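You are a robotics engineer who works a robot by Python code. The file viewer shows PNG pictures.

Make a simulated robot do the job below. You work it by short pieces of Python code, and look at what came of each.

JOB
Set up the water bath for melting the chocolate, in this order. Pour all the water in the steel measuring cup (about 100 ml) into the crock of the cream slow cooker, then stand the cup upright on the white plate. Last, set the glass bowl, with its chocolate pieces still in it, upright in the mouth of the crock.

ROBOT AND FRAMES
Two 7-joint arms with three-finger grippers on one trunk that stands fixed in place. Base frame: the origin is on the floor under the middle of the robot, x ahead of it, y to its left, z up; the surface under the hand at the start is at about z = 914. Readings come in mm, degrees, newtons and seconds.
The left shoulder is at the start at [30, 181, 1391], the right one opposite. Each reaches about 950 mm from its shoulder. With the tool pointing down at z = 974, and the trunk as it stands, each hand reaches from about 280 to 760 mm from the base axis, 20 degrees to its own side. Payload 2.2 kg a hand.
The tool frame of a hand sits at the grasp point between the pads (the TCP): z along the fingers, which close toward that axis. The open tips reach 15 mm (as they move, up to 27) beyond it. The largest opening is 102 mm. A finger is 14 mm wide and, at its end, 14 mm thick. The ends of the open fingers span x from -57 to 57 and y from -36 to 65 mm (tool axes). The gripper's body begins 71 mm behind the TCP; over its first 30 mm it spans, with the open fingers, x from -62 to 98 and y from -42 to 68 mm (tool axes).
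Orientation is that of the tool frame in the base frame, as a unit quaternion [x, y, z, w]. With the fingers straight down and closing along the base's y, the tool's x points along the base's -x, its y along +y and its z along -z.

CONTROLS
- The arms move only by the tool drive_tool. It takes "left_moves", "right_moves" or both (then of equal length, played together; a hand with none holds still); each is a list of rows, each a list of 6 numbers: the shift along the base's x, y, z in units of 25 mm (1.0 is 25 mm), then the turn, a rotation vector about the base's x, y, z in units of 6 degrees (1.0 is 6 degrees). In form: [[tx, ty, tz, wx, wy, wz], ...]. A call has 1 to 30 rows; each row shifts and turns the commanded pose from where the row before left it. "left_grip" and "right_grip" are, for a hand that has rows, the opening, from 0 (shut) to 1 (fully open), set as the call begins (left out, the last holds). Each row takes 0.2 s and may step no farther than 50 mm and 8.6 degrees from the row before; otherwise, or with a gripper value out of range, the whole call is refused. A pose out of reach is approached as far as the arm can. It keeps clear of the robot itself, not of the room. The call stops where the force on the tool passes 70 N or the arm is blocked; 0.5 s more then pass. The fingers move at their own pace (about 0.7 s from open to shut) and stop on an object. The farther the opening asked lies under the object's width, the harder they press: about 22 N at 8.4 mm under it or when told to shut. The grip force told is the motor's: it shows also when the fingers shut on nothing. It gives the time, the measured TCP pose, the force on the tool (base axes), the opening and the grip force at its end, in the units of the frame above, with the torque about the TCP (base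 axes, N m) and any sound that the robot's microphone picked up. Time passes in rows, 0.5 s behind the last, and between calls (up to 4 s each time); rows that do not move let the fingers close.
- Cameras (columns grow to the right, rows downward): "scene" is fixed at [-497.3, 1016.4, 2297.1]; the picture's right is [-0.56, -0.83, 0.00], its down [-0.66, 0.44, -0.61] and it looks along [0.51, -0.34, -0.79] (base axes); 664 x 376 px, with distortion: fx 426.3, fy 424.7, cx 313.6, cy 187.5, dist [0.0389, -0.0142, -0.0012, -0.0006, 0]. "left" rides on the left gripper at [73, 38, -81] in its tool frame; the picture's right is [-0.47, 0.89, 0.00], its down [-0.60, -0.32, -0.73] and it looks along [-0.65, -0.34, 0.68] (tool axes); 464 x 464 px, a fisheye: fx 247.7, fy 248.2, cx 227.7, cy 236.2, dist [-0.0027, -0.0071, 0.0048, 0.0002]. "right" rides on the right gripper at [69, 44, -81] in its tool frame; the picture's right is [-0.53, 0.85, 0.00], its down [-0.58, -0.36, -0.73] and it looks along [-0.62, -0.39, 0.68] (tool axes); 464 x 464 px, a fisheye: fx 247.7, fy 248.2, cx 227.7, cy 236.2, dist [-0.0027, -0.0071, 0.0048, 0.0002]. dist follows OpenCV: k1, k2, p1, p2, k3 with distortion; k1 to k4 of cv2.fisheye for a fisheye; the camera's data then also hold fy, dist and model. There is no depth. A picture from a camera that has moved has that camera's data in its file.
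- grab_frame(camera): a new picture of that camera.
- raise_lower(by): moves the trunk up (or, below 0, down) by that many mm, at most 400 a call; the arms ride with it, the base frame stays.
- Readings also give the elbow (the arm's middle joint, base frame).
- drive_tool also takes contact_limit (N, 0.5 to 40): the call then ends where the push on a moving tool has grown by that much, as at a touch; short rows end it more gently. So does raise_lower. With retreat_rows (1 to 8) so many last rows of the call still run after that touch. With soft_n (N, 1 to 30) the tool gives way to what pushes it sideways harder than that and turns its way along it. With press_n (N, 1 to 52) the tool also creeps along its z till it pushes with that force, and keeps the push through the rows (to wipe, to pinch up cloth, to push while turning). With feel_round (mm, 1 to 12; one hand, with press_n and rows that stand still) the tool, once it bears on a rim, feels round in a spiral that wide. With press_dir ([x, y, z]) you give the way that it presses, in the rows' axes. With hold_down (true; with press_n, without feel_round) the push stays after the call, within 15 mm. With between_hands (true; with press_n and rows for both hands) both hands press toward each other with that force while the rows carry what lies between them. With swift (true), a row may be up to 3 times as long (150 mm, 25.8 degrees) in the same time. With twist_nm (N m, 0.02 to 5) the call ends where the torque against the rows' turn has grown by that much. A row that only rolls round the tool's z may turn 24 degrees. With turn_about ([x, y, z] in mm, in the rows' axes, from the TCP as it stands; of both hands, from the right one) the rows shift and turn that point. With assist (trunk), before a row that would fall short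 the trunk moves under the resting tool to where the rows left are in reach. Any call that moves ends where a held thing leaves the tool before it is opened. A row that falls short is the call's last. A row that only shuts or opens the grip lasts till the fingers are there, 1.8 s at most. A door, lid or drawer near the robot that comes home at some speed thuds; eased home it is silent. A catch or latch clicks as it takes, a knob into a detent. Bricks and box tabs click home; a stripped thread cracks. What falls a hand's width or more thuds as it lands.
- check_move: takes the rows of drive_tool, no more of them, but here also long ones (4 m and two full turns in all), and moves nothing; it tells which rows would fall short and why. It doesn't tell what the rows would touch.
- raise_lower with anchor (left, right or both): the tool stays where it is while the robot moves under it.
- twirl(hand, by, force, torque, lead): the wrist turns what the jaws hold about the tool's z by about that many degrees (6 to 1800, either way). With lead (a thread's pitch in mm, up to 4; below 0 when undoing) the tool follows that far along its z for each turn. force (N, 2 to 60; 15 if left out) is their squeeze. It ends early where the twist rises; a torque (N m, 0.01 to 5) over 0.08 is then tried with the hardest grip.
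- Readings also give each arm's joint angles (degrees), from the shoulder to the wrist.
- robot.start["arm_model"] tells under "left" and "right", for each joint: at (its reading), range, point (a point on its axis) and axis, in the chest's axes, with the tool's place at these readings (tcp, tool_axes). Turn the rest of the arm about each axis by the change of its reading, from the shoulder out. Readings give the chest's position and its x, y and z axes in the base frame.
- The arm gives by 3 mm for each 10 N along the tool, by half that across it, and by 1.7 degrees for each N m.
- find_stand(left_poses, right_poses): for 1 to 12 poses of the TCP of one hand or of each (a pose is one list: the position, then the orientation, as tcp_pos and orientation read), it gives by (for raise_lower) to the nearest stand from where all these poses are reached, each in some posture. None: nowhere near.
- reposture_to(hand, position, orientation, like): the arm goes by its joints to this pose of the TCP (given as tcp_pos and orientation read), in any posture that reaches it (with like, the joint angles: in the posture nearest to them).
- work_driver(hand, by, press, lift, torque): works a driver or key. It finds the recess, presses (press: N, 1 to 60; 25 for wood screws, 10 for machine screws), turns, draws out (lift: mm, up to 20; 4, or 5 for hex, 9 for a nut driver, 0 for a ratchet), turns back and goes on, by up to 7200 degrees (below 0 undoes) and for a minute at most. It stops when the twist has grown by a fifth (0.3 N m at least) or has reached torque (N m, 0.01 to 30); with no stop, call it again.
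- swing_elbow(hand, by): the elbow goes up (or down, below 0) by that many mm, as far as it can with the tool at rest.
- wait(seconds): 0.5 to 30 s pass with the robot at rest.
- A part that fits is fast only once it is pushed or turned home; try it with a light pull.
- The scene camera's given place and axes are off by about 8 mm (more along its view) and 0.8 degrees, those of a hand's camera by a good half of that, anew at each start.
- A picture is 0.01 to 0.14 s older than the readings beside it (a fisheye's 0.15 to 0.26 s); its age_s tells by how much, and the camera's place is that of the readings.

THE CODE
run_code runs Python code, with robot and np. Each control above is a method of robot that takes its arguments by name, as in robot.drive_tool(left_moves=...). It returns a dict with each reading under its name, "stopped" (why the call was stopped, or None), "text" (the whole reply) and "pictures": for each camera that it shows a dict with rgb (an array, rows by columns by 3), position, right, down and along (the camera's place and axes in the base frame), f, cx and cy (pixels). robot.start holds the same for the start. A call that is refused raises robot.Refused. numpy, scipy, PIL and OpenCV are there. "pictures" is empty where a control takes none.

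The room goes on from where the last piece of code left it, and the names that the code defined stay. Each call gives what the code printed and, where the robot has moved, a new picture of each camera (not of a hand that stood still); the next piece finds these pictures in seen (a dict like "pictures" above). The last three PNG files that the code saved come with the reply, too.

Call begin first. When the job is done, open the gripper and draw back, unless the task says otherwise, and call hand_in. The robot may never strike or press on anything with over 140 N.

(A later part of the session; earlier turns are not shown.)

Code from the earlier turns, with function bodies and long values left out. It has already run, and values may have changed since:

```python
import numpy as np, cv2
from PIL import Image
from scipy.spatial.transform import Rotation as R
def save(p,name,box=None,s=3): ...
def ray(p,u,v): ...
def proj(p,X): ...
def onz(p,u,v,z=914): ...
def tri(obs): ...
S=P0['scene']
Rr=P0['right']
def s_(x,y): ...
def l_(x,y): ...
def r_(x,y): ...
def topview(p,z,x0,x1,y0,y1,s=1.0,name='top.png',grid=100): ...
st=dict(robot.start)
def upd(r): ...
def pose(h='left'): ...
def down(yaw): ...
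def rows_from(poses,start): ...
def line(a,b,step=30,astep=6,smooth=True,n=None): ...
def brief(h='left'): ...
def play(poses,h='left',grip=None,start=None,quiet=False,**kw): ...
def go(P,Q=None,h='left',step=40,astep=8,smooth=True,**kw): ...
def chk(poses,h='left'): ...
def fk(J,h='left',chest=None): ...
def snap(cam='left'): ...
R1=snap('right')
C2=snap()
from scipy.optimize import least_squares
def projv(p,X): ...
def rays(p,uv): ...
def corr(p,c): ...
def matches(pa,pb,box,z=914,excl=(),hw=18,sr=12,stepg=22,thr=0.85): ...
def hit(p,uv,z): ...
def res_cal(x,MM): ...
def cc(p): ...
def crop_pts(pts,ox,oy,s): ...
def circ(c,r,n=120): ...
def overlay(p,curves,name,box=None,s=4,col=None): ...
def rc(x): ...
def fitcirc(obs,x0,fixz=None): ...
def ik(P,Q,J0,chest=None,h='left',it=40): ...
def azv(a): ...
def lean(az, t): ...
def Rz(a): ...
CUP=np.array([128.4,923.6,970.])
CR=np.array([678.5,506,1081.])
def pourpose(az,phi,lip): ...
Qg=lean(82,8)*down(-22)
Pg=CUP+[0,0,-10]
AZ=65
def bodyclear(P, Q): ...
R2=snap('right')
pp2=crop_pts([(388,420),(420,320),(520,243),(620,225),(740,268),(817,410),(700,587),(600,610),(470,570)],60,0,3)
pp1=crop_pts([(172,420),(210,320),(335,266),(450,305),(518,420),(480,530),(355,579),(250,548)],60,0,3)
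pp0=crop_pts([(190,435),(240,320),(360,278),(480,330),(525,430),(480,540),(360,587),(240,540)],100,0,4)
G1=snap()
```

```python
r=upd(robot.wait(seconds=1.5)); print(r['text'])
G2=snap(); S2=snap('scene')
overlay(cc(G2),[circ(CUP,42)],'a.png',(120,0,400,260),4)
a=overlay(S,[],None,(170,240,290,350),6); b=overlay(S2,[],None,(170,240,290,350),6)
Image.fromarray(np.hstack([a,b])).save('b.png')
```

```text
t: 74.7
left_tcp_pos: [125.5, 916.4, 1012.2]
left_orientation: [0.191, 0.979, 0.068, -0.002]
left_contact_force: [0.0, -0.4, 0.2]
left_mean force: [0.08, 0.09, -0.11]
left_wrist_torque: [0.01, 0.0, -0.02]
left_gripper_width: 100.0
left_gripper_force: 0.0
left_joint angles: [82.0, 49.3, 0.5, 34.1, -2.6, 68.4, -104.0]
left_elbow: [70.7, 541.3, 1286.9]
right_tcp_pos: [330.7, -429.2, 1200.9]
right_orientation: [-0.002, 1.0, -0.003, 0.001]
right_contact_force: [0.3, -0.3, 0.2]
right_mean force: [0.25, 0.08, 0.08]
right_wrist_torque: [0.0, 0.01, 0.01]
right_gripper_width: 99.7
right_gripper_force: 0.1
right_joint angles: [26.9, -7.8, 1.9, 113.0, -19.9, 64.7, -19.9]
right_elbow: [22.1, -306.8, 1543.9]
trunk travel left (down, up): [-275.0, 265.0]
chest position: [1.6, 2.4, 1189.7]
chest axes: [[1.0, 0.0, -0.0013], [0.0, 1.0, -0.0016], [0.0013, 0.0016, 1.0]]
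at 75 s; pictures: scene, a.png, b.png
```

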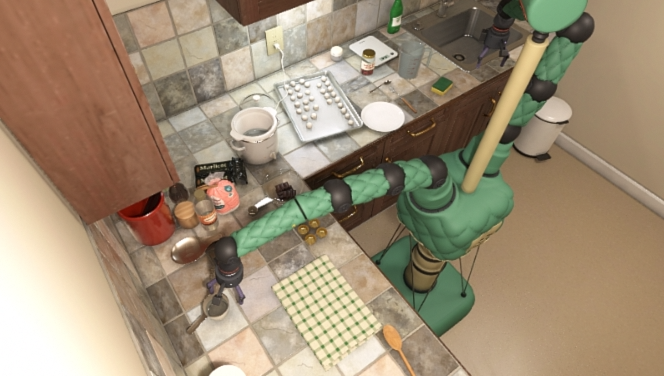

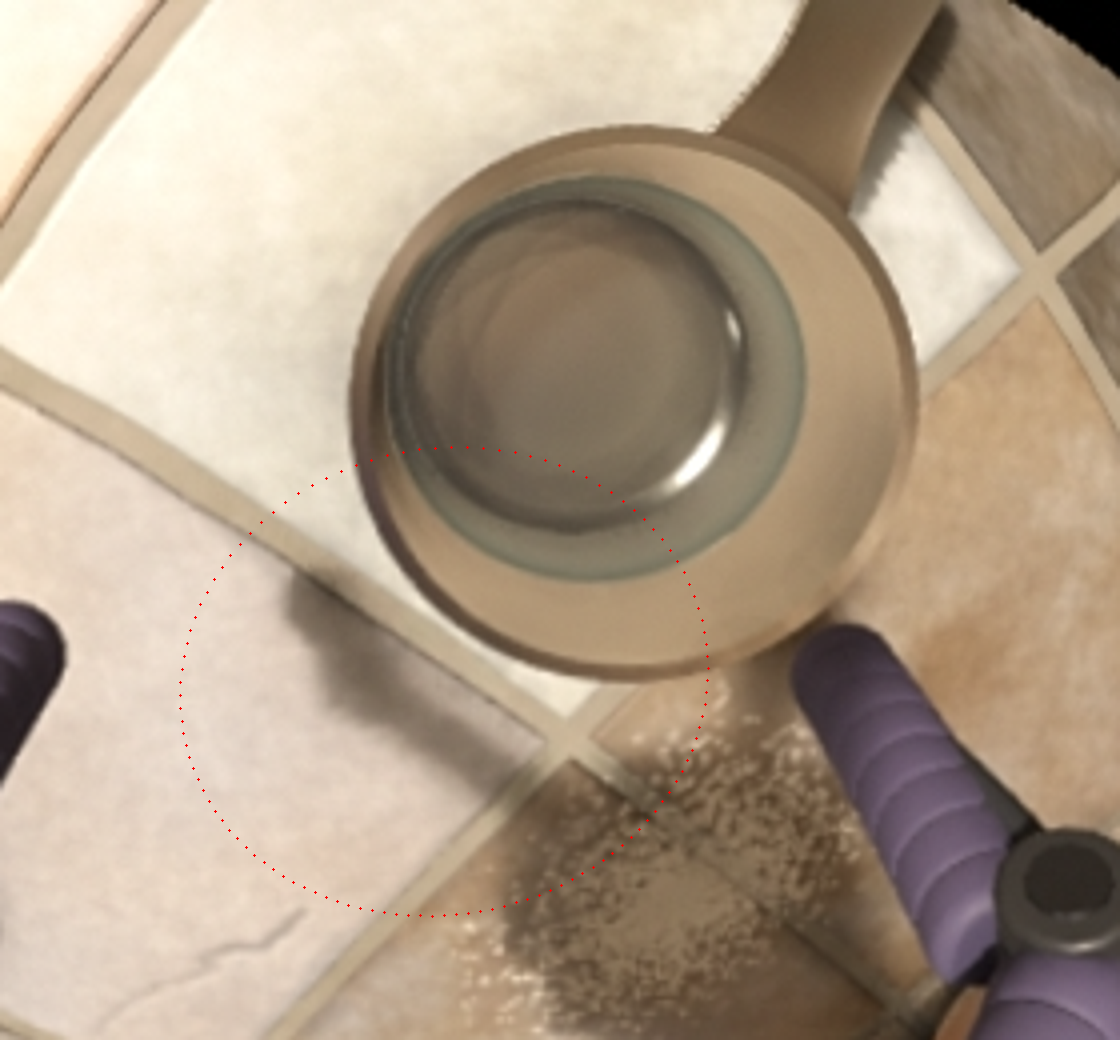

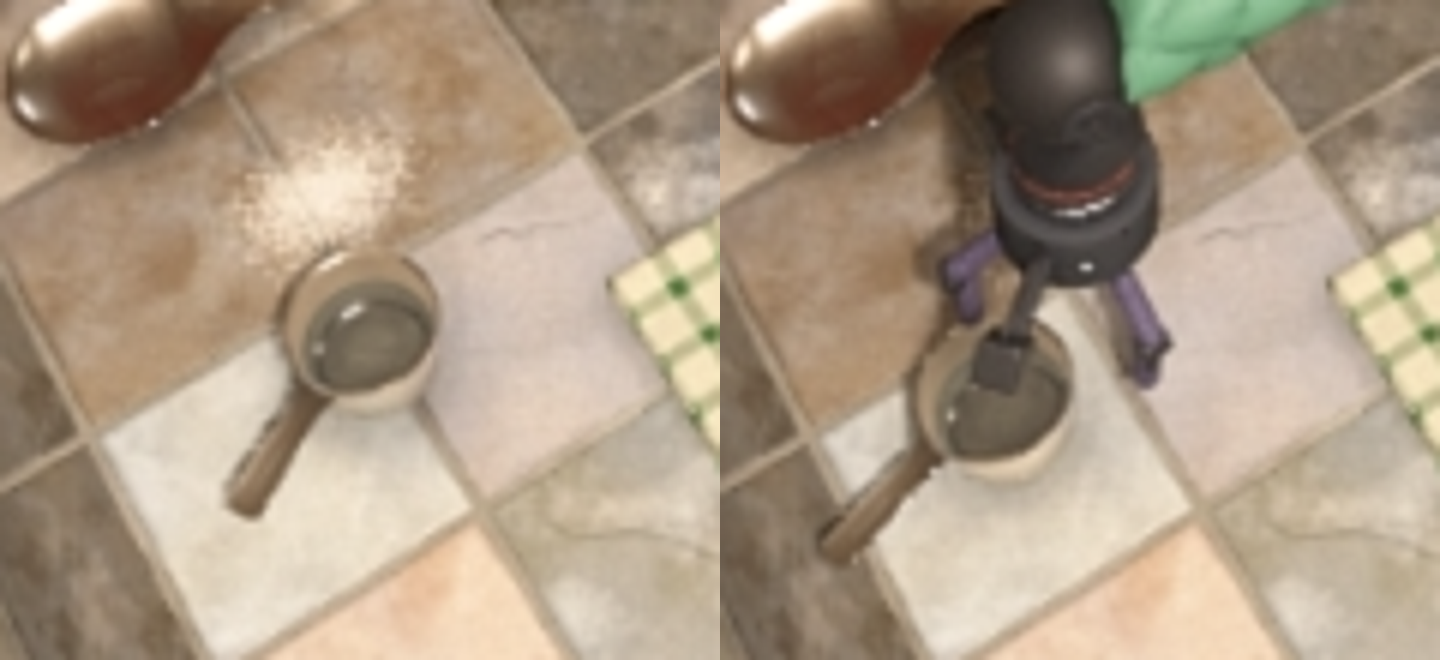

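```python
rg=crop_pts([(348,410),(375,290),(470,180),(630,123),(760,145),(880,260),(920,400),(890,530),(790,640),(640,682),(500,650),(390,550)],120,0,4)
cup2=fitcirc([(cc(G2),rg)],[120,970,970,42],fixz=970)
wg=crop_pts([(385,380),(420,260),(500,195),(600,176),(720,210),(790,290),(806,380),(770,490),(690,560),(590,582),(480,550),(410,470)],120,0,4)
for z in(938,942,946): fitcirc([(cc(G2),wg)],[120,970,z,36],fixz=z)
wc2=crop_pts([(391,595),(420,637),(480,657),(540,640),(572,600)],60,0,3)
for z in(938,942,946): fitcirc([(cc(C2),wc2)],[128,923,z,36],fixz=z)
hp=crop_pts([(718,130),(850,210),(805,0),(942,0)],120,0,4); H=hit(cc(G2),hp,968); print(H, [np.degrees(np.arctan2(*(h-cup2[:3])[1::-1])).round() for h in H])
print(onz(S2,170+(830-720)/6,240+555/6,968)-onz(S2,170+(995-720)/6,240+388/6,968), onz(S,170+243/6,240+510/6,968)-onz(S,170+360/6,240+325/6,968))
CUP2=np.array([cup2[0],cup2[1],970])
for t in(14,16,18,20,22,24):
    Q=lean(83,t)*down(-30)
    print(t,chk([(CUP2+[0,-20,50],Q),(CUP2+[0,0,-10],Q)])[:150])
```

```text
circle [120.9 978.2 970.   43.1] rms px 0.58
circle [122.1 978.4 938.   37.5] rms px 0.43
circle [120.8 978.2 947.1  36.6] rms px 0.43
circle [119.5 978.  945.7  35.7] rms px 0.43
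circle [127.2 925.7 938.   37. ] rms px 0.11
circle [128.  922.7 942.   36.4] rms px 0.11
circle [128.8 919.7 947.2  35.8] rms px 0.11
[[  98.  1015.6  968. ]
 [ 119.4 1022.4  968. ]
 [  92.6 1040.7  968. ]
 [ 105.2 1059.6  968. ]] [np.float64(121.0), np.float64(92.0), np.float64(114.0), np.float64(101.0)]
[-34.2 109.4   0. ] [-57.8  96.9   0. ]
14 left hand would fall short: row 2 (row 2: the arm is stretched; short by 60.0 mm and 0.0 degrees; no clear posture reaches the last pose from here; it
16 left hand would fall short: row 2 (row 2: the arm is stretched; short by 31.0 mm and 0.0 degrees; no clear posture reaches the last pose from here; it
18 left hand would fall short: row 2 (row 2: the arm is stretched; short by 7.0 mm and 0.0 degrees; no clear posture reaches the last pose from here; it 
20 every row is in reach
22 every row is in reach
24 every row is in reach
at 75 s; pictures: scene
```

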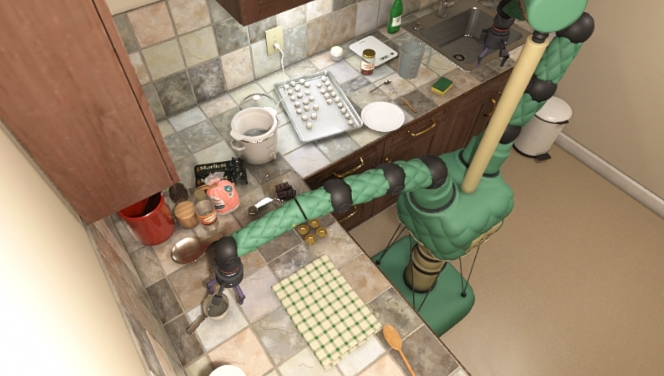

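```python
Q1=lean(83,22)*down(-37); P1=CUP2+[0,0,-10]
go(P1-Q1.apply([0,0,52]),Q1,step=12,astep=3,contact_limit=4); robot.wait(seconds=0.5); G3=snap()
overlay(cc(G3),[circ(CUP2,42.5)],'a.png',(60,0,400,340),3);
```

```text
t 77.5 stop None p [ 120.3  958.7 1009.1] z [  4.6  37.4 -92.6] F [0.6, 0.4, 0.4] T [0.0, 0.0, -0.01] w 100.0 gf 0.0 J [83.0, 43.5, 6.0, 40.3, -2.6, 48.1, -119.3] elb [64.8, 535.1, 1304.7]
at 78 s; pictures: scene, left, a.png
```

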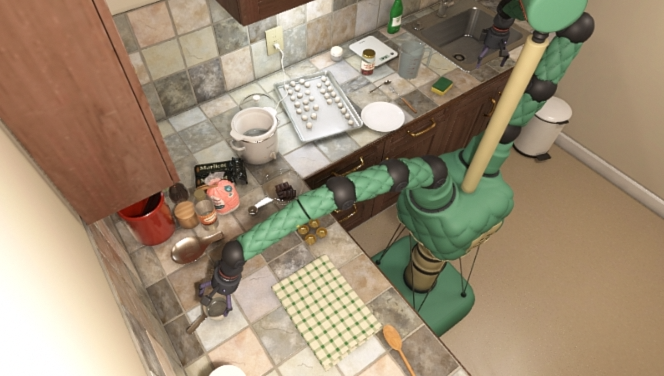

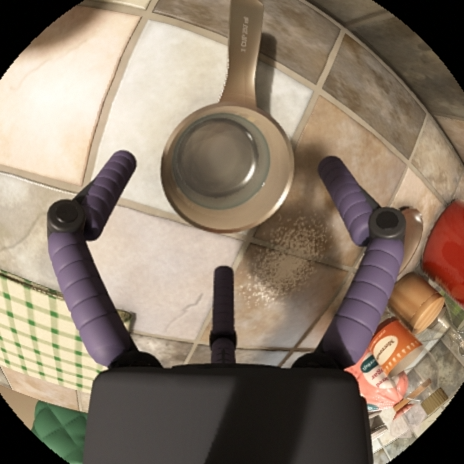

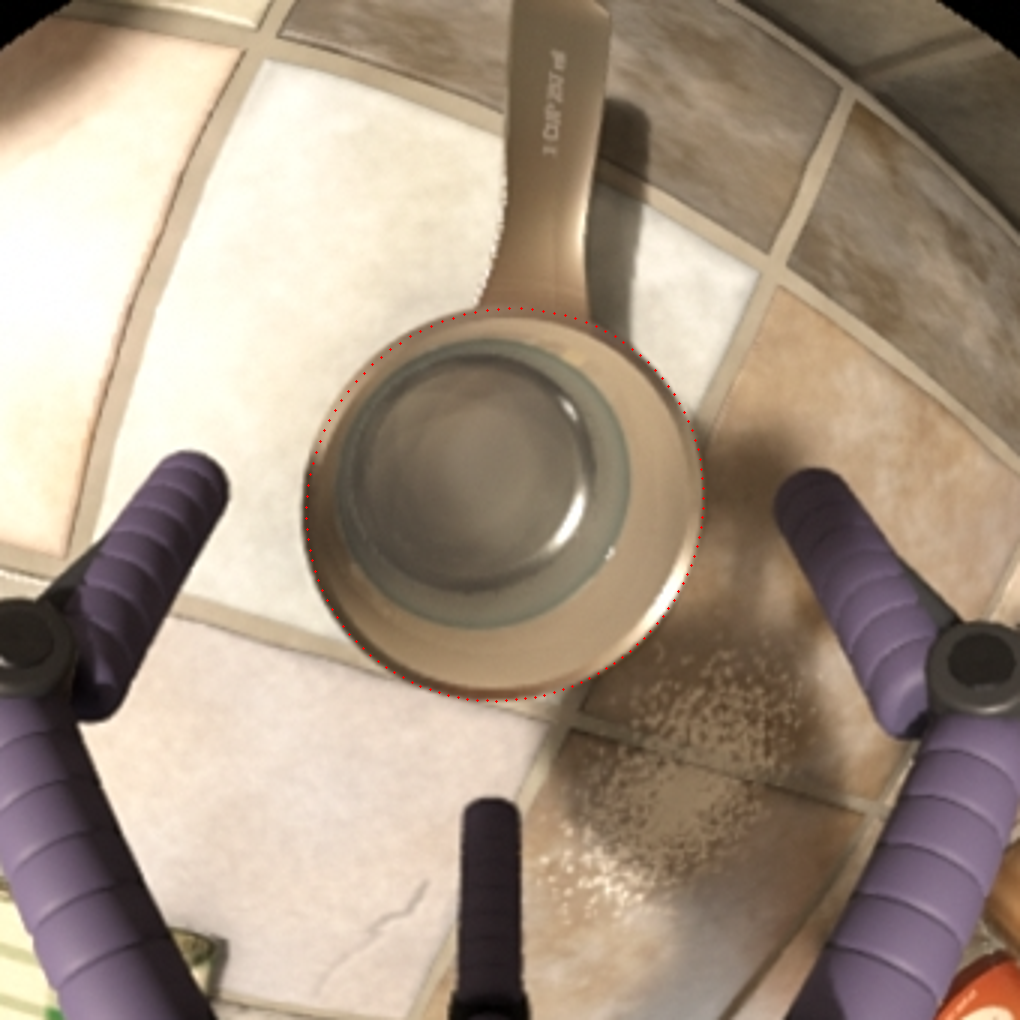

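```python
go(P1,Q1,step=5,contact_limit=3); robot.wait(seconds=0.5); G4=snap(); brief()
overlay(cc(G4),[circ(CUP2,42.5)],'a.png',(40,40,420,400),3);
```

```text
t 82.6 stop None p [120.5 977.9 960.8] z [  4.8  37.5 -92.6] F [0.4, -0.1, -0.1] T [-0.02, 0.03, 0.03] w 100.0 gf 0.1 J [83.4, 55.5, 1.7, 30.2, -2.2, 50.4, -120.0] elb [68.8, 553.3, 1242.7]
t 82.6 stop None p [120.5 977.9 960.8] z [  4.8  37.5 -92.6] F [0.4, -0.1, -0.1] T [-0.02, 0.03, 0.03] w 100.0 gf 0.1 J [83.4, 55.5, 1.7, 30.2, -2.2, 50.4, -120.0] elb [68.8, 553.3, 1242.7]
at 83 s; pictures: scene, left, a.png
```

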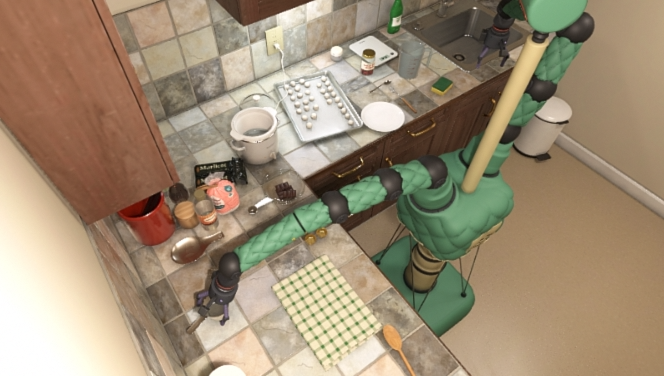

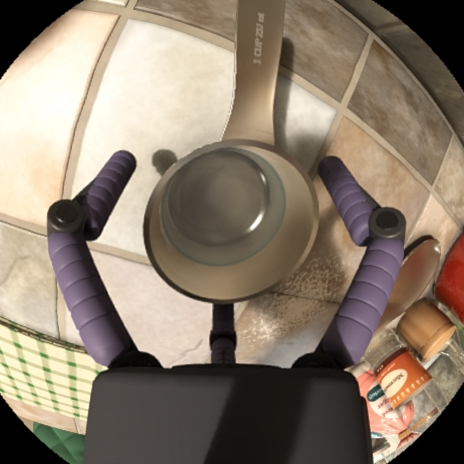

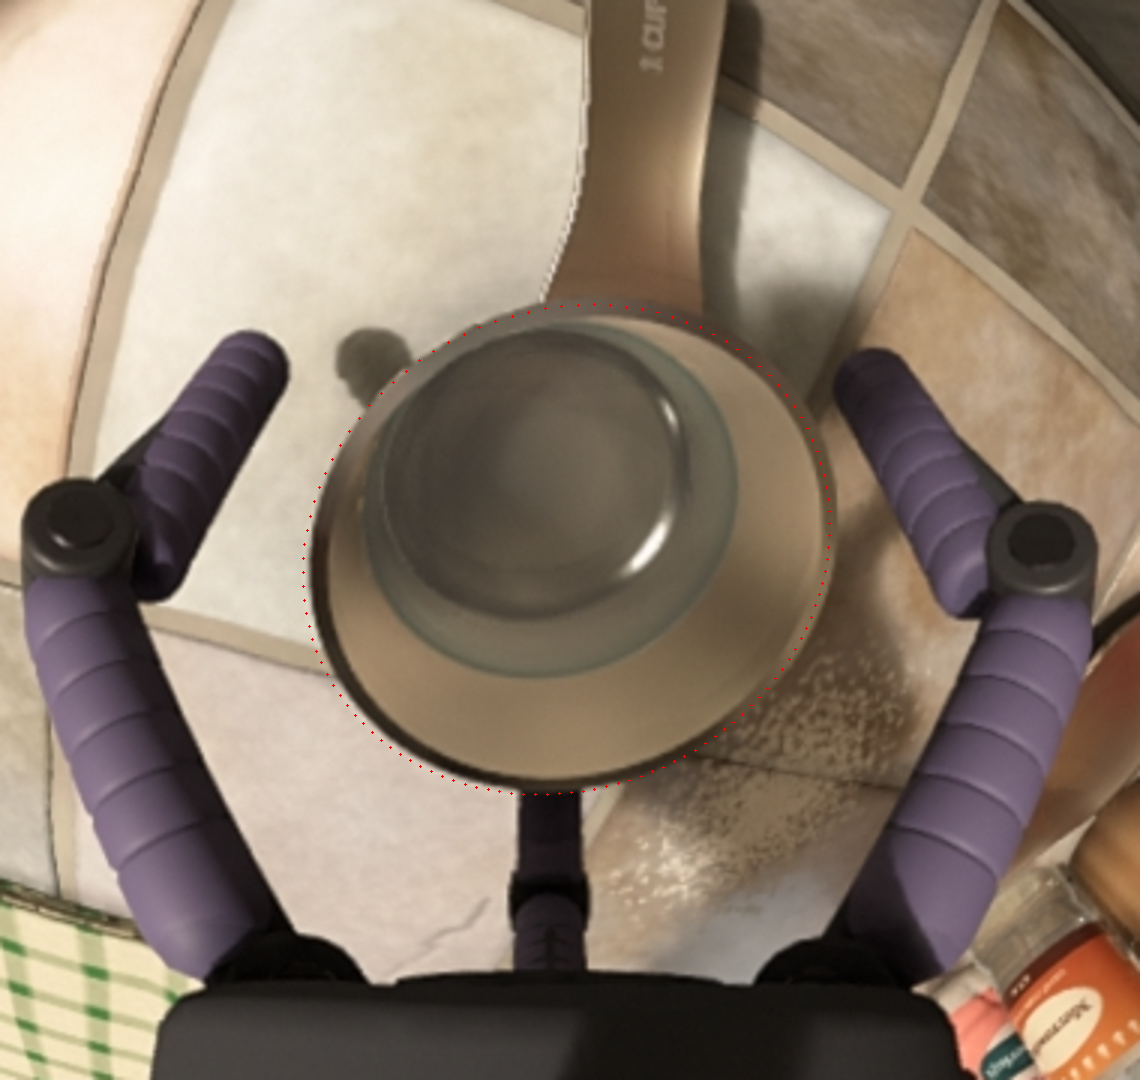

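```python
def grip(g,h='left',n=2):
    r=upd(robot.drive_tool(**{h+'_moves':[[0]*6]*n,h+'_grip':g}))
    print('g',g,'w',st[h+'_gripper_width'],'gf',st[h+'_gripper_force'],'F',st[h+'_contact_force'],'T',st[h+'_wrist_torque'],'p',pose(h)[0],r['stopped']); return r
for g in(0.92,0.88,0.84,0.80,0.76):
    grip(g)
    if st['left_gripper_force']>10: break
G5=snap(); overlay(cc(G5),[circ(CUP2,42.5)],'a.png',(40,40,420,400),3);
```

```text
g 0.92 w 92.4 gf 0.1 F [-0.3, 0.3, 0.1] T [0.03, 0.01, 0.0] p [120.4 977.4 960.5] None
g 0.88 w 87.9 gf 0.4 F [0.4, 1.1, -0.6] T [0.01, 0.03, -0.03] p [121.  977.7 960.6] None
g 0.84 w 83.4 gf 0.8 F [0.8, 0.2, -0.3] T [0.04, -0.05, -0.01] p [120.9 977.4 960.3] None
g 0.8 w 82.1 gf 5.4 F [-0.5, -0.4, 1.0] T [-0.09, -0.02, -0.03] p [118.6 977.7 960.8] None
g 0.76 w 81.9 gf 12.8 F [-1.0, -0.4, 2.5] T [-0.08, -0.08, -0.03] p [119.8 979.4 961.2] None
at 89 s; pictures: scene, left, a.png
```

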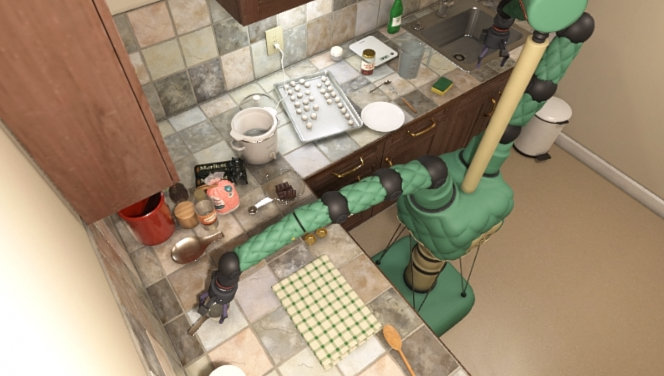

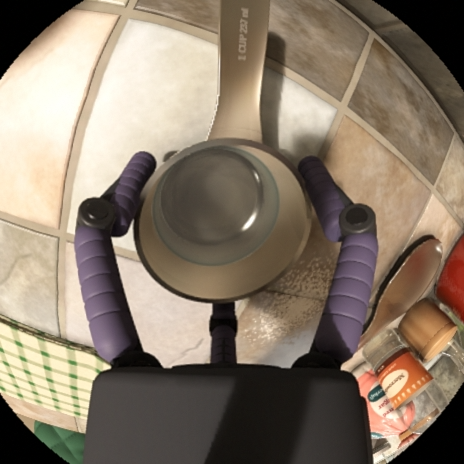

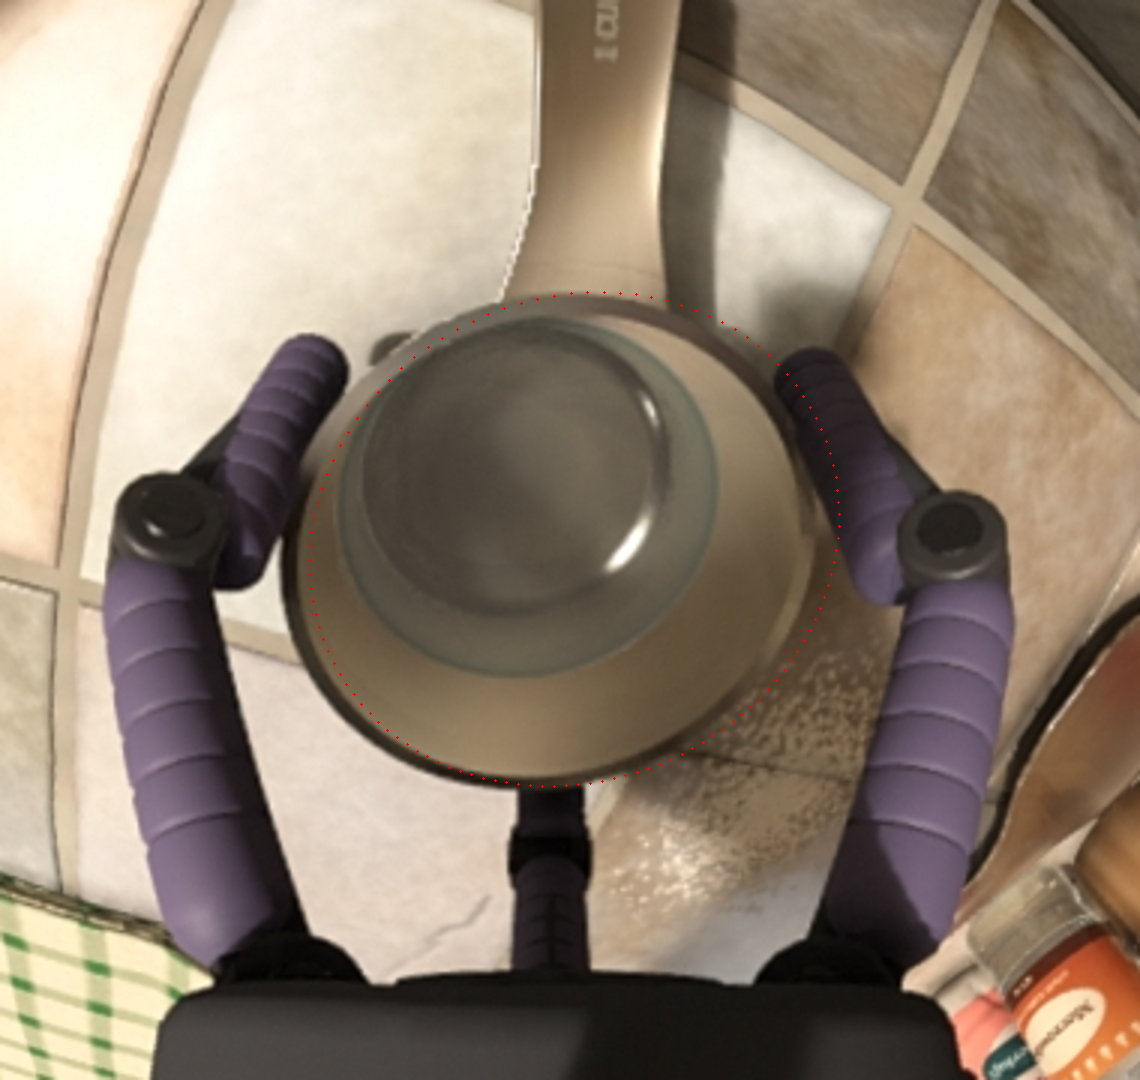

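```python
p_,q_=pose(); zgrip1=p_[2]
go(p_+[0,-3,11],Q1,step=3); upd(robot.wait(seconds=1)); brief(); print(st['left_mean force'])
G6=snap(); Image.fromarray(np.hstack([overlay(G5,[],None,(80,60,380,340),3),overlay(G6,[],None,(80,60,380,340),3)])).save('a.png')
```

```text
t 90.6 stop None p [120.4 975.2 969.7] z [  4.8  37.5 -92.6] F [0.0, -0.3, -1.8] T [-0.01, -0.01, 0.0] w 78.4 gf 9.9 J [83.2, 52.8, 2.9, 32.5, -2.5, 49.7, -119.9] elb [69.1, 548.8, 1255.0]
t 91.6 stop None p [120.5 975.3 969.9] z [  4.6  37.6 -92.6] F [0.4, 0.2, -2.4] T [-0.03, 0.01, 0.02] w 78.4 gf 10.2 J [83.2, 52.8, 2.9, 32.5, -2.5, 49.7, -119.9] elb [69.1, 548.8, 1255.0]
[-0.03, 0.09, -1.7]
at 92 s; pictures: scene, left, a.png
```

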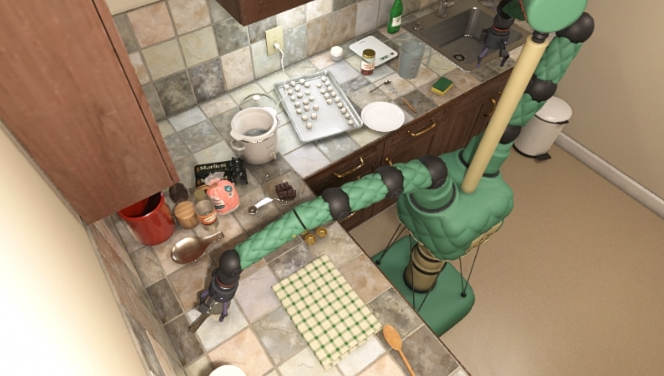

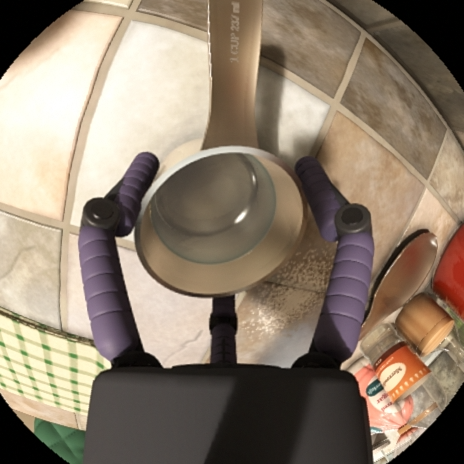

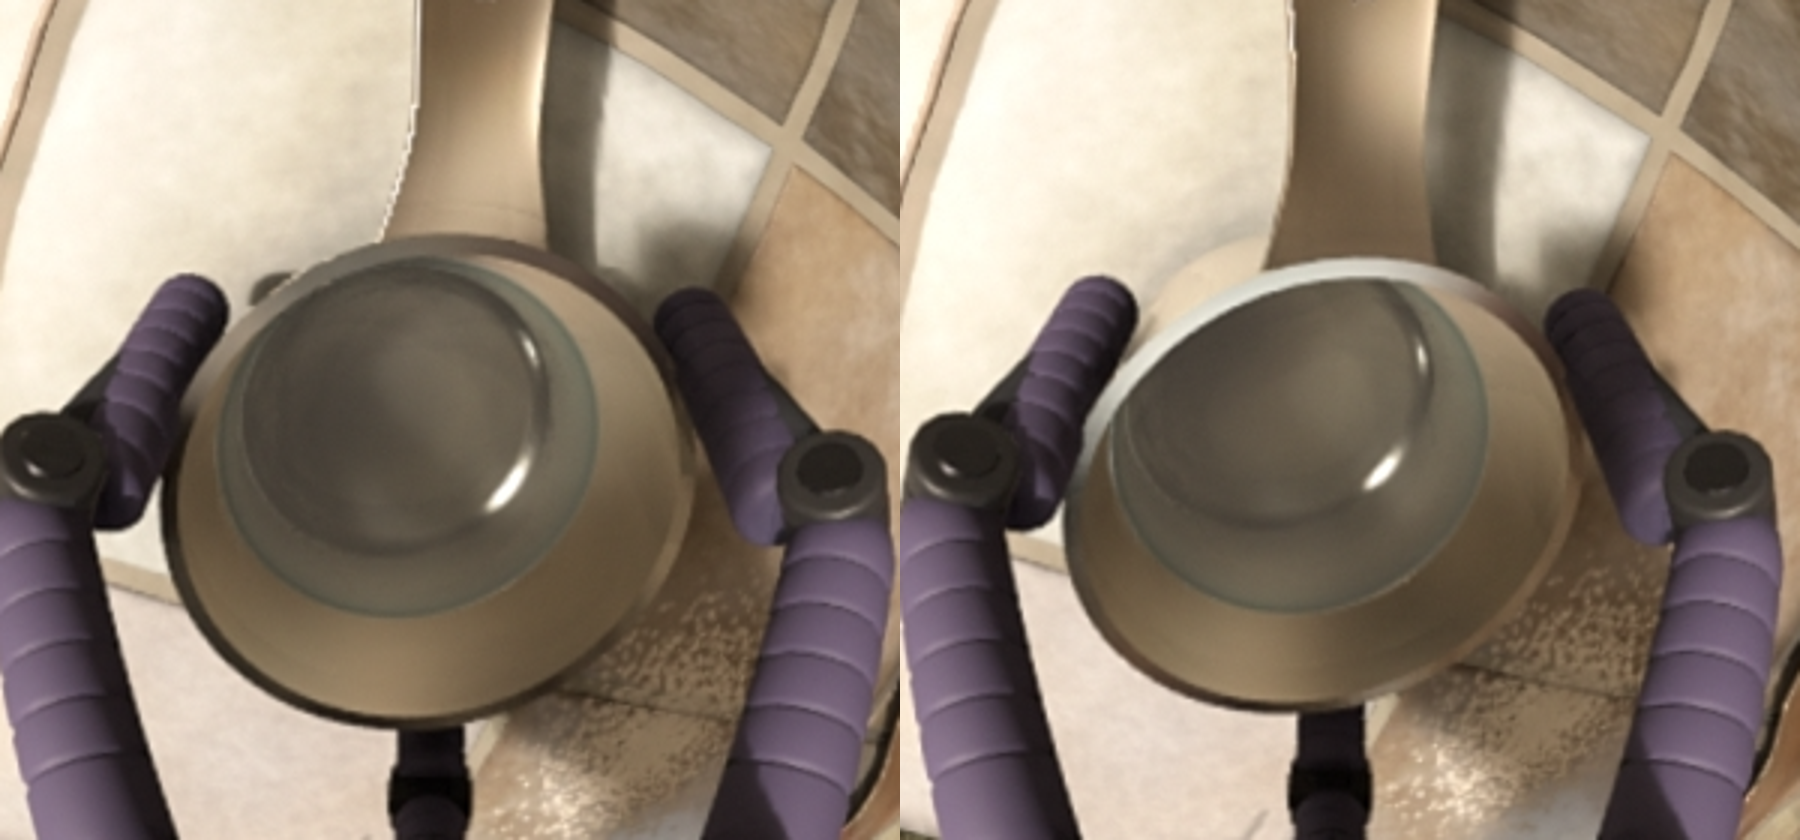

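```python
def ring(c,n,r,m=120):
    n=np.array(n)/np.linalg.norm(n); a=np.cross(n,[1,0,0.1]); a/=np.linalg.norm(a); b=np.cross(n,a); t=np.linspace(0,2*np.pi,m)
    return c+r*(np.outer(np.cos(t),a)+np.outer(np.sin(t),b))
def fitring(obs,c0,n0,r):
    n0=np.array(n0,float)/np.linalg.norm(n0); a=np.cross(n0,[1,0.1,0]); a/=np.linalg.norm(a); b=np.cross(n0,a)
    def nn(x): v=n0+x[3]*a+x[4]*b; return v/np.linalg.norm(v)
    def f(x):
        n=nn(x); c=x[:3]; o=[]
        for p,uv in obs:
            d=rays(p,uv); H=p['position']+d*(((c-p['position'])@n)/(d@n))[:,None]
            u=(H-c)/np.linalg.norm(H-c,axis=1)[:,None]; Q=c+r*u; T=np.cross(n,u)
            A=proj(p,Q); t=proj(p,Q+T*.5)-A; t/=np.linalg.norm(t,axis=1)[:,None]; e=uv-A
            o.append(e[:,0]*t[:,1]-e[:,1]*t[:,0])
        return np.concatenate(o)
    s=least_squares(f,np.r_[c0,0,0],x_scale=[1,1,1,.02,.02]); n=nn(s.x)
    print('ring c',s.x[:3],'tilt',np.degrees(np.arccos(n[2])).round(1),'top leans to az',np.degrees(np.arctan2(n[1],n[0])).round(),'rms',np.sqrt(np.mean(s.fun**2)).round(2)); return s.x[:3],n
r5=crop_pts([(160,510),(185,410),(260,310),(350,255),(450,233),(550,250),(640,315),(695,460),(670,560),(600,655),(510,712),(410,730),(300,705),(205,630)],80,60,3)
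r6=crop_pts([(x-900,y) for x,y in[(1063,520),(1080,430),(1150,335),(1250,275),(1360,256),(1460,280),(1540,345),(1582,460),(1560,550),(1490,640),(1400,698),(1300,714),(1200,695),(1110,630)]],80,60,3)
c5,n5=fitring([(cc(G5),r5)],CUP2,[0,0,1],42.5)
c6,n6=fitring([(cc(G6),r6)],CUP2+[0,0,10],[0,-.2,1],42.5)
for c_,n_,G in((c5,n5,G5),(c6,n6,G6)):
    a,b=G['tcp']; print('in tool',b.inv().apply(c_-a),b.inv().apply(n_)*100)
overlay(cc(G6),[ring(c6,n6,42.5),ring(c6-56*n6,n6,32)],'a.png',(80,60,380,340),3);
```

```text
ring c [117.6 976.4 969.5] tilt 1.5 top leans to az 31.0 rms 0.66
ring c [118.5 971.3 975.2] tilt 5.0 top leans to az -68.0 rms 0.53
in tool [ 1.7 -0.9 -9. ] [ 17.9  34.2 -92.2]
in tool [ 0.4 -2.4 -6.5] [ 11.8  28.6 -95.1]
at 92 s; pictures: a.png
```

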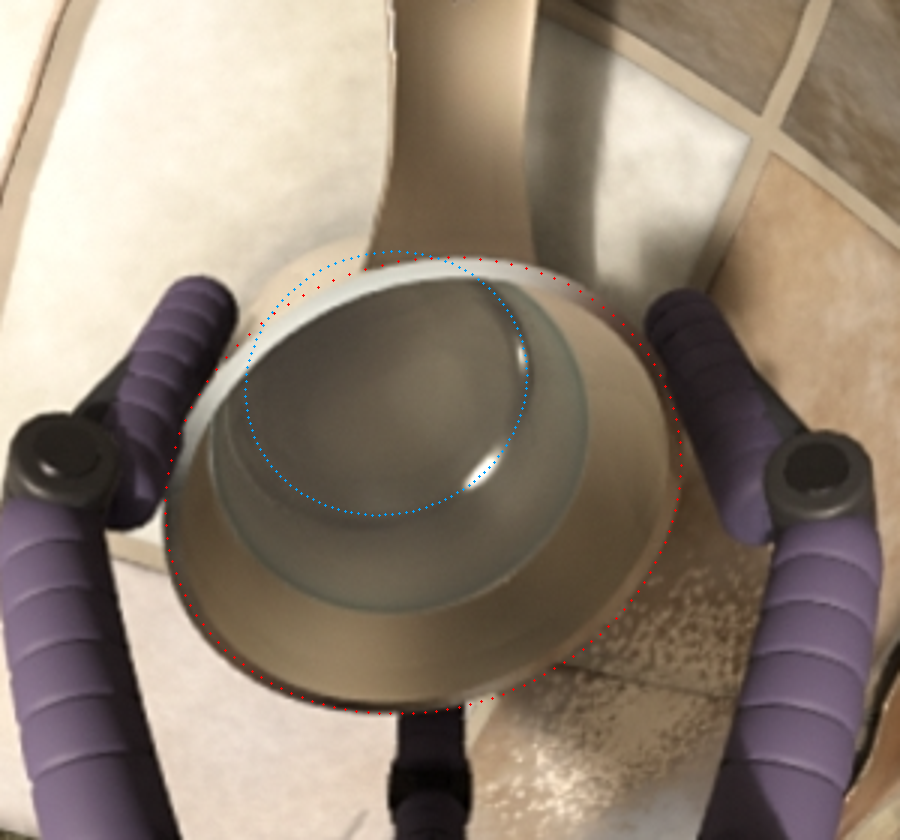

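```python
def level(n): # rotation that brings n to the vertical
    ax=np.cross(n,[0,0,1.]); return R.from_rotvec(ax/np.linalg.norm(ax)*np.arccos(n[2]))
p_,q_=pose(); Q2=level(n6)*q_
go(p_+[0,-20,5],Q2,step=5,astep=1.5)
go([124,877,p_[2]+5],Q2,step=8); upd(robot.wait(seconds=1)); print(st['left_mean force'])
G7=snap(); a,b=G7['tcp']; a6,b6=G6['tcp']; T=b*b6.inv()
overlay(cc(G7),[ring(a+T.apply(c6-a6),T.apply(n6),42.5)],'a.png',(80,60,380,340),3);
```

```text
t 94.4 stop None p [120.6 953.3 975.3] z [  7.8  29.5 -95.2] F [-1.0, 0.4, -1.4] T [0.03, -0.01, 0.0] w 78.4 gf 9.9 J [84.0, 50.1, 3.5, 35.3, 1.1, 53.4, -121.7] elb [63.5, 544.6, 1269.2]
t 98.3 stop None p [122.7 878.  976.9] z [  7.3  30.2 -95. ] F [0.4, 0.4, -1.8] T [0.0, 0.02, 0.0] w 78.4 gf 10.4 J [82.6, 28.3, 16.5, 60.0, -0.5, 37.3, -119.7] elb [62.7, 506.5, 1360.1]
[-0.29, -0.09, -1.74]
at 99 s; pictures: scene, left, a.png
```

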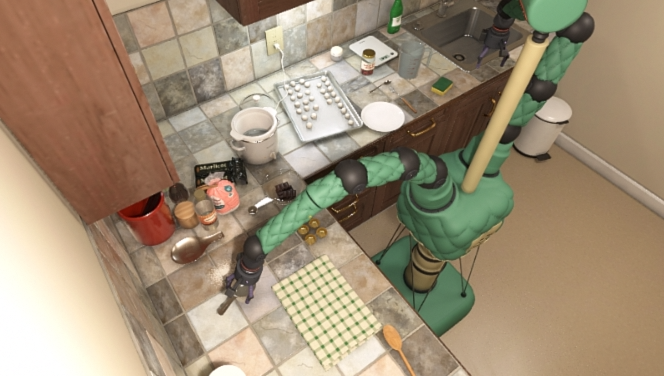

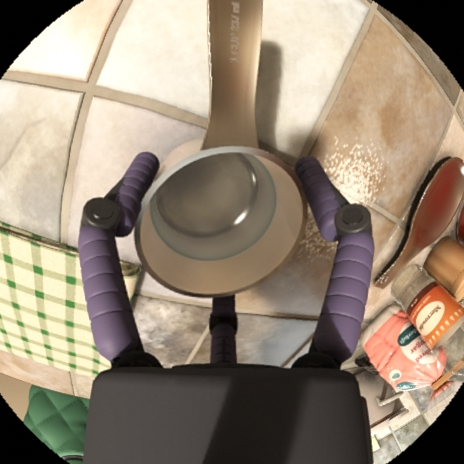

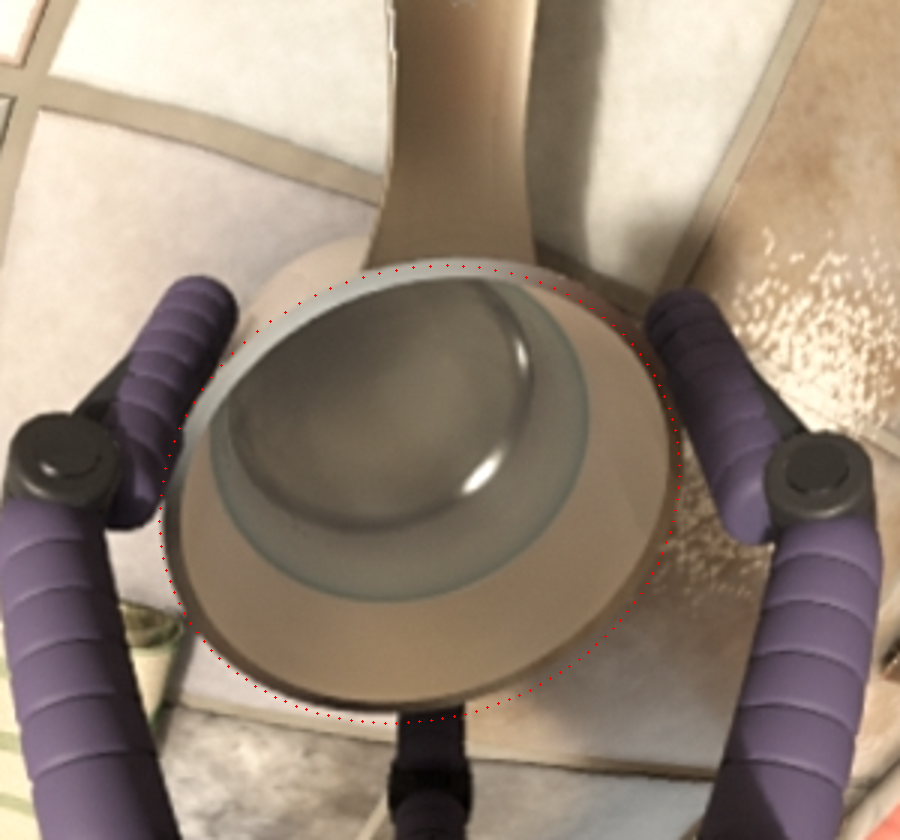

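```python
p_,q_=pose()
play(line((p_,q_),([p_[0],p_[1],957],q_),n=20,smooth=False),contact_limit=2.5)
upd(robot.wait(seconds=0.5)); print(st['left_mean force'],pose()[0])
G8=snap()
```

```text
t 102.7 stop stopped in row 15 (left hand): the force on the tool changed by as much as was asked; the commanded pose now lies on the row's line, as far along as the tool got p [123.6 877.7 964.5] z [  7.3  30.2 -95. ] F [-0.6, -0.4, 0.3] T [-0.01, -0.05, 0.03] w 78.4 gf 10.4 J [82.7, 29.1, 16.9, 59.8, -0.5, 36.3, -119.7] elb [62.2, 507.3, 1356.1]
[0.0, -0.18, 0.09] [123.6 877.6 964.5]
at 103 s; pictures: scene, left
```

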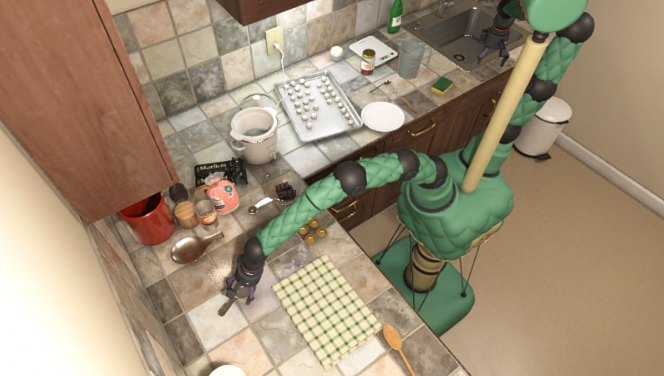

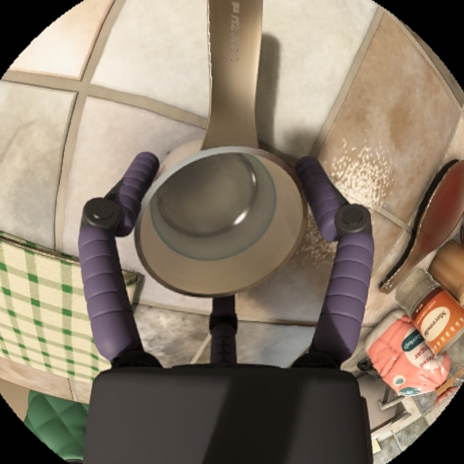

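```python
for g in(0.80,0.84,0.90,1.0): grip(g)
p_,q_=pose()
go(p_-q_.apply([0,0,45]),q_,step=6,contact_limit=3)
go([123,876,1005],down(-33),step=8,astep=3); robot.wait(seconds=0.5); G9=snap()
overlay(cc(G9),[circ([123,875,970],42.5)],'a.png',(80,20,380,300),3);
```

```text
g 0.8 w 80.5 gf 1.6 F [-0.3, -0.1, -0.1] T [0.01, -0.01, 0.01] p [122.8 877.6 964.9] None
g 0.84 w 83.8 gf 0.1 F [0.1, -0.9, -1.3] T [0.0, -0.03, 0.02] p [122.5 877.6 964.8] None
g 0.9 w 89.6 gf 0.1 F [-0.3, -0.6, 0.4] T [0.02, -0.02, 0.03] p [122.9 877.8 964.8] None
g 1.0 w 99.6 gf 0.0 F [0.3, 0.2, -0.1] T [0.01, 0.0, -0.02] p [122.7 877.9 964.8] None
t 110.8 stop None p [ 119.7  863.8 1008.3] z [  7.6  30.2 -95. ] F [0.7, -0.1, 0.0] T [0.01, 0.01, -0.01] w 99.6 gf 0.0 J [82.8, 23.2, 16.9, 63.7, -0.1, 38.2, -120.5] elb [58.8, 488.7, 1389.9]
t 113.2 stop None p [ 123.1  877.4 1003.7] z [   0.4    0.1 -100. ] F [-0.1, -0.1, -0.1] T [-0.02, -0.01, -0.03] w 99.6 gf 0.1 J [81.9, 45.4, 3.0, 39.1, -2.7, 72.4, -114.6] elb [70.9, 539.4, 1301.6]
at 114 s; pictures: scene, left, a.png
```

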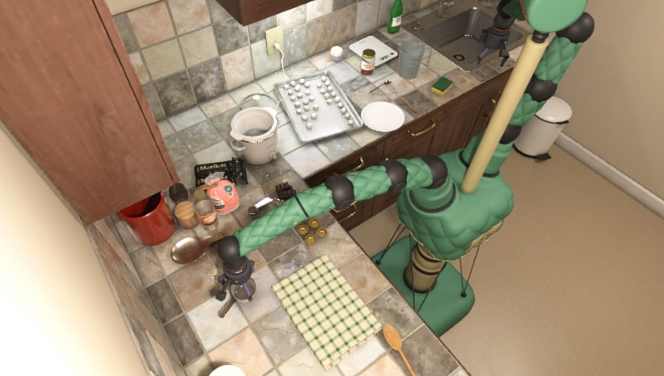

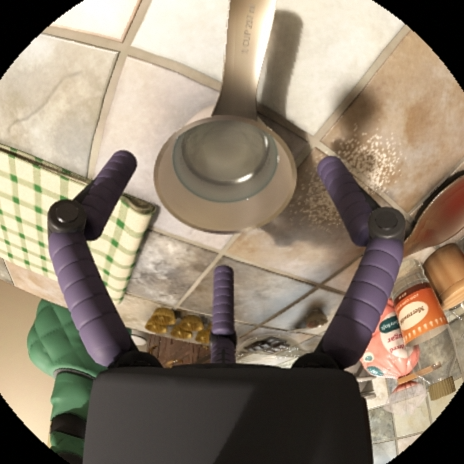

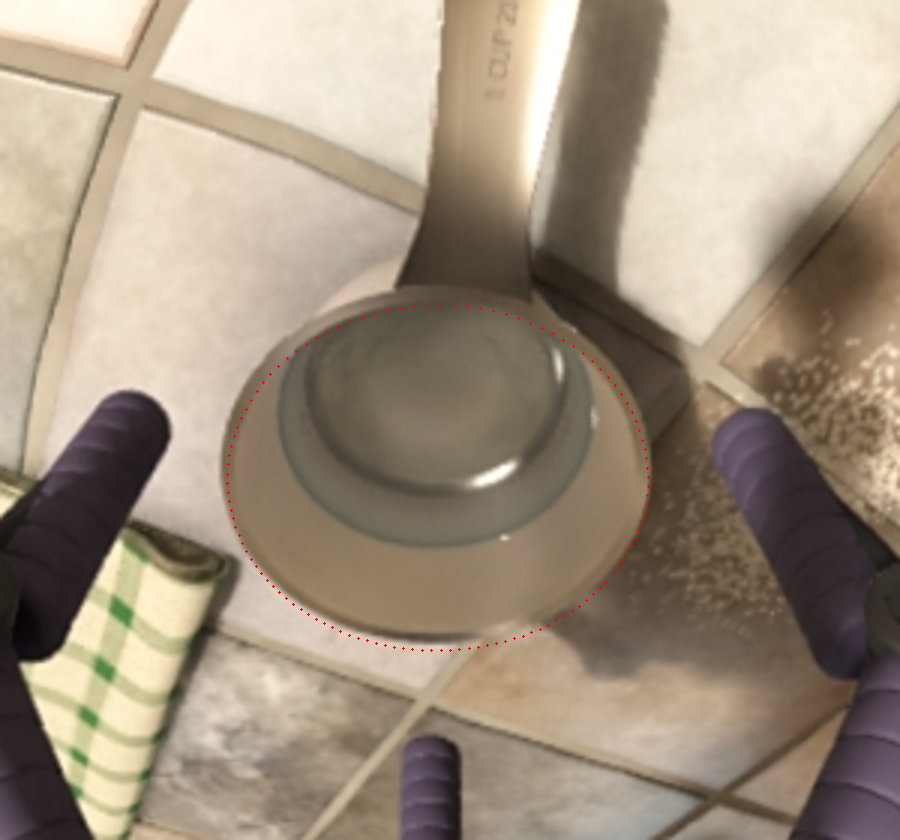

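```python
r9=crop_pts([(220,465),(245,385),(320,318),(430,285),(540,310),(620,380),(652,470),(625,560),(550,620),(440,641),(330,618),(250,555)],80,20,3)
cup3=fitcirc([(cc(G9),r9)],[120,875,970,42],fixz=970)
Pc=np.array([cup3[0],cup3[1],959.]); Qc=down(-33)
go([Pc[0],Pc[1],1000],Qc,step=4)
go(Pc,Qc,step=5,contact_limit=3)
G10=snap()
if not st['stopped']:
    for g in(0.92,0.88,0.84,0.80,0.76,0.72):
        grip(g)
G11=snap(); Image.fromarray(np.hstack([overlay(G10,[],None,(80,60,380,340),3),overlay(G11,[],None,(80,60,380,340),3)])).save('a.png')
```

```text
circle [121.6 877.3 970.   43. ] rms px 0.76
t 114.5 stop None p [ 121.1  877.8 1001.4] z [   0.4    0.1 -100. ] F [0.2, -0.2, -0.2] T [0.0, 0.01, 0.03] w 99.6 gf 0.0 J [82.0, 45.7, 3.1, 39.1, -2.7, 72.1, -114.7] elb [72.8, 534.6, 1301.5]
t 117.6 stop None p [122.4 877.6 959.2] z [  -0.5    0.6 -100. ] F [-0.5, 0.0, 0.5] T [0.03, 0.01, 0.0] w 99.6 gf 0.0 J [82.0, 47.8, 4.7, 39.3, -3.3, 68.0, -114.3] elb [74.3, 537.6, 1282.7]
g 0.92 w 91.8 gf 0.1 F [-0.3, 0.2, 0.6] T [0.0, 0.04, -0.03] p [121.8 877.  957.5] None
g 0.88 w 87.5 gf 0.0 F [0.4, 0.6, -0.1] T [0.02, -0.03, 0.01] p [121.5 877.2 957.6] None
g 0.84 w 83.4 gf 0.0 F [0.0, -0.2, 0.0] T [-0.02, 0.03, -0.05] p [121.6 876.8 958.2] None
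g 0.8 w 80.6 gf 1.9 F [1.0, -0.4, 0.7] T [-0.02, 0.03, 0.0] p [121.4 875.8 957.8] None
g 0.76 w 79.6 gf 11.4 F [0.1, 0.5, 1.1] T [0.01, 0.03, -0.01] p [121.4 875.9 957.8] None
g 0.72 w 79.6 gf 21.7 F [0.3, 0.0, 0.1] T [0.05, -0.03, 0.01] p [121.4 875.3 957.9] None
at 123 s; pictures: scene, left, a.png
```

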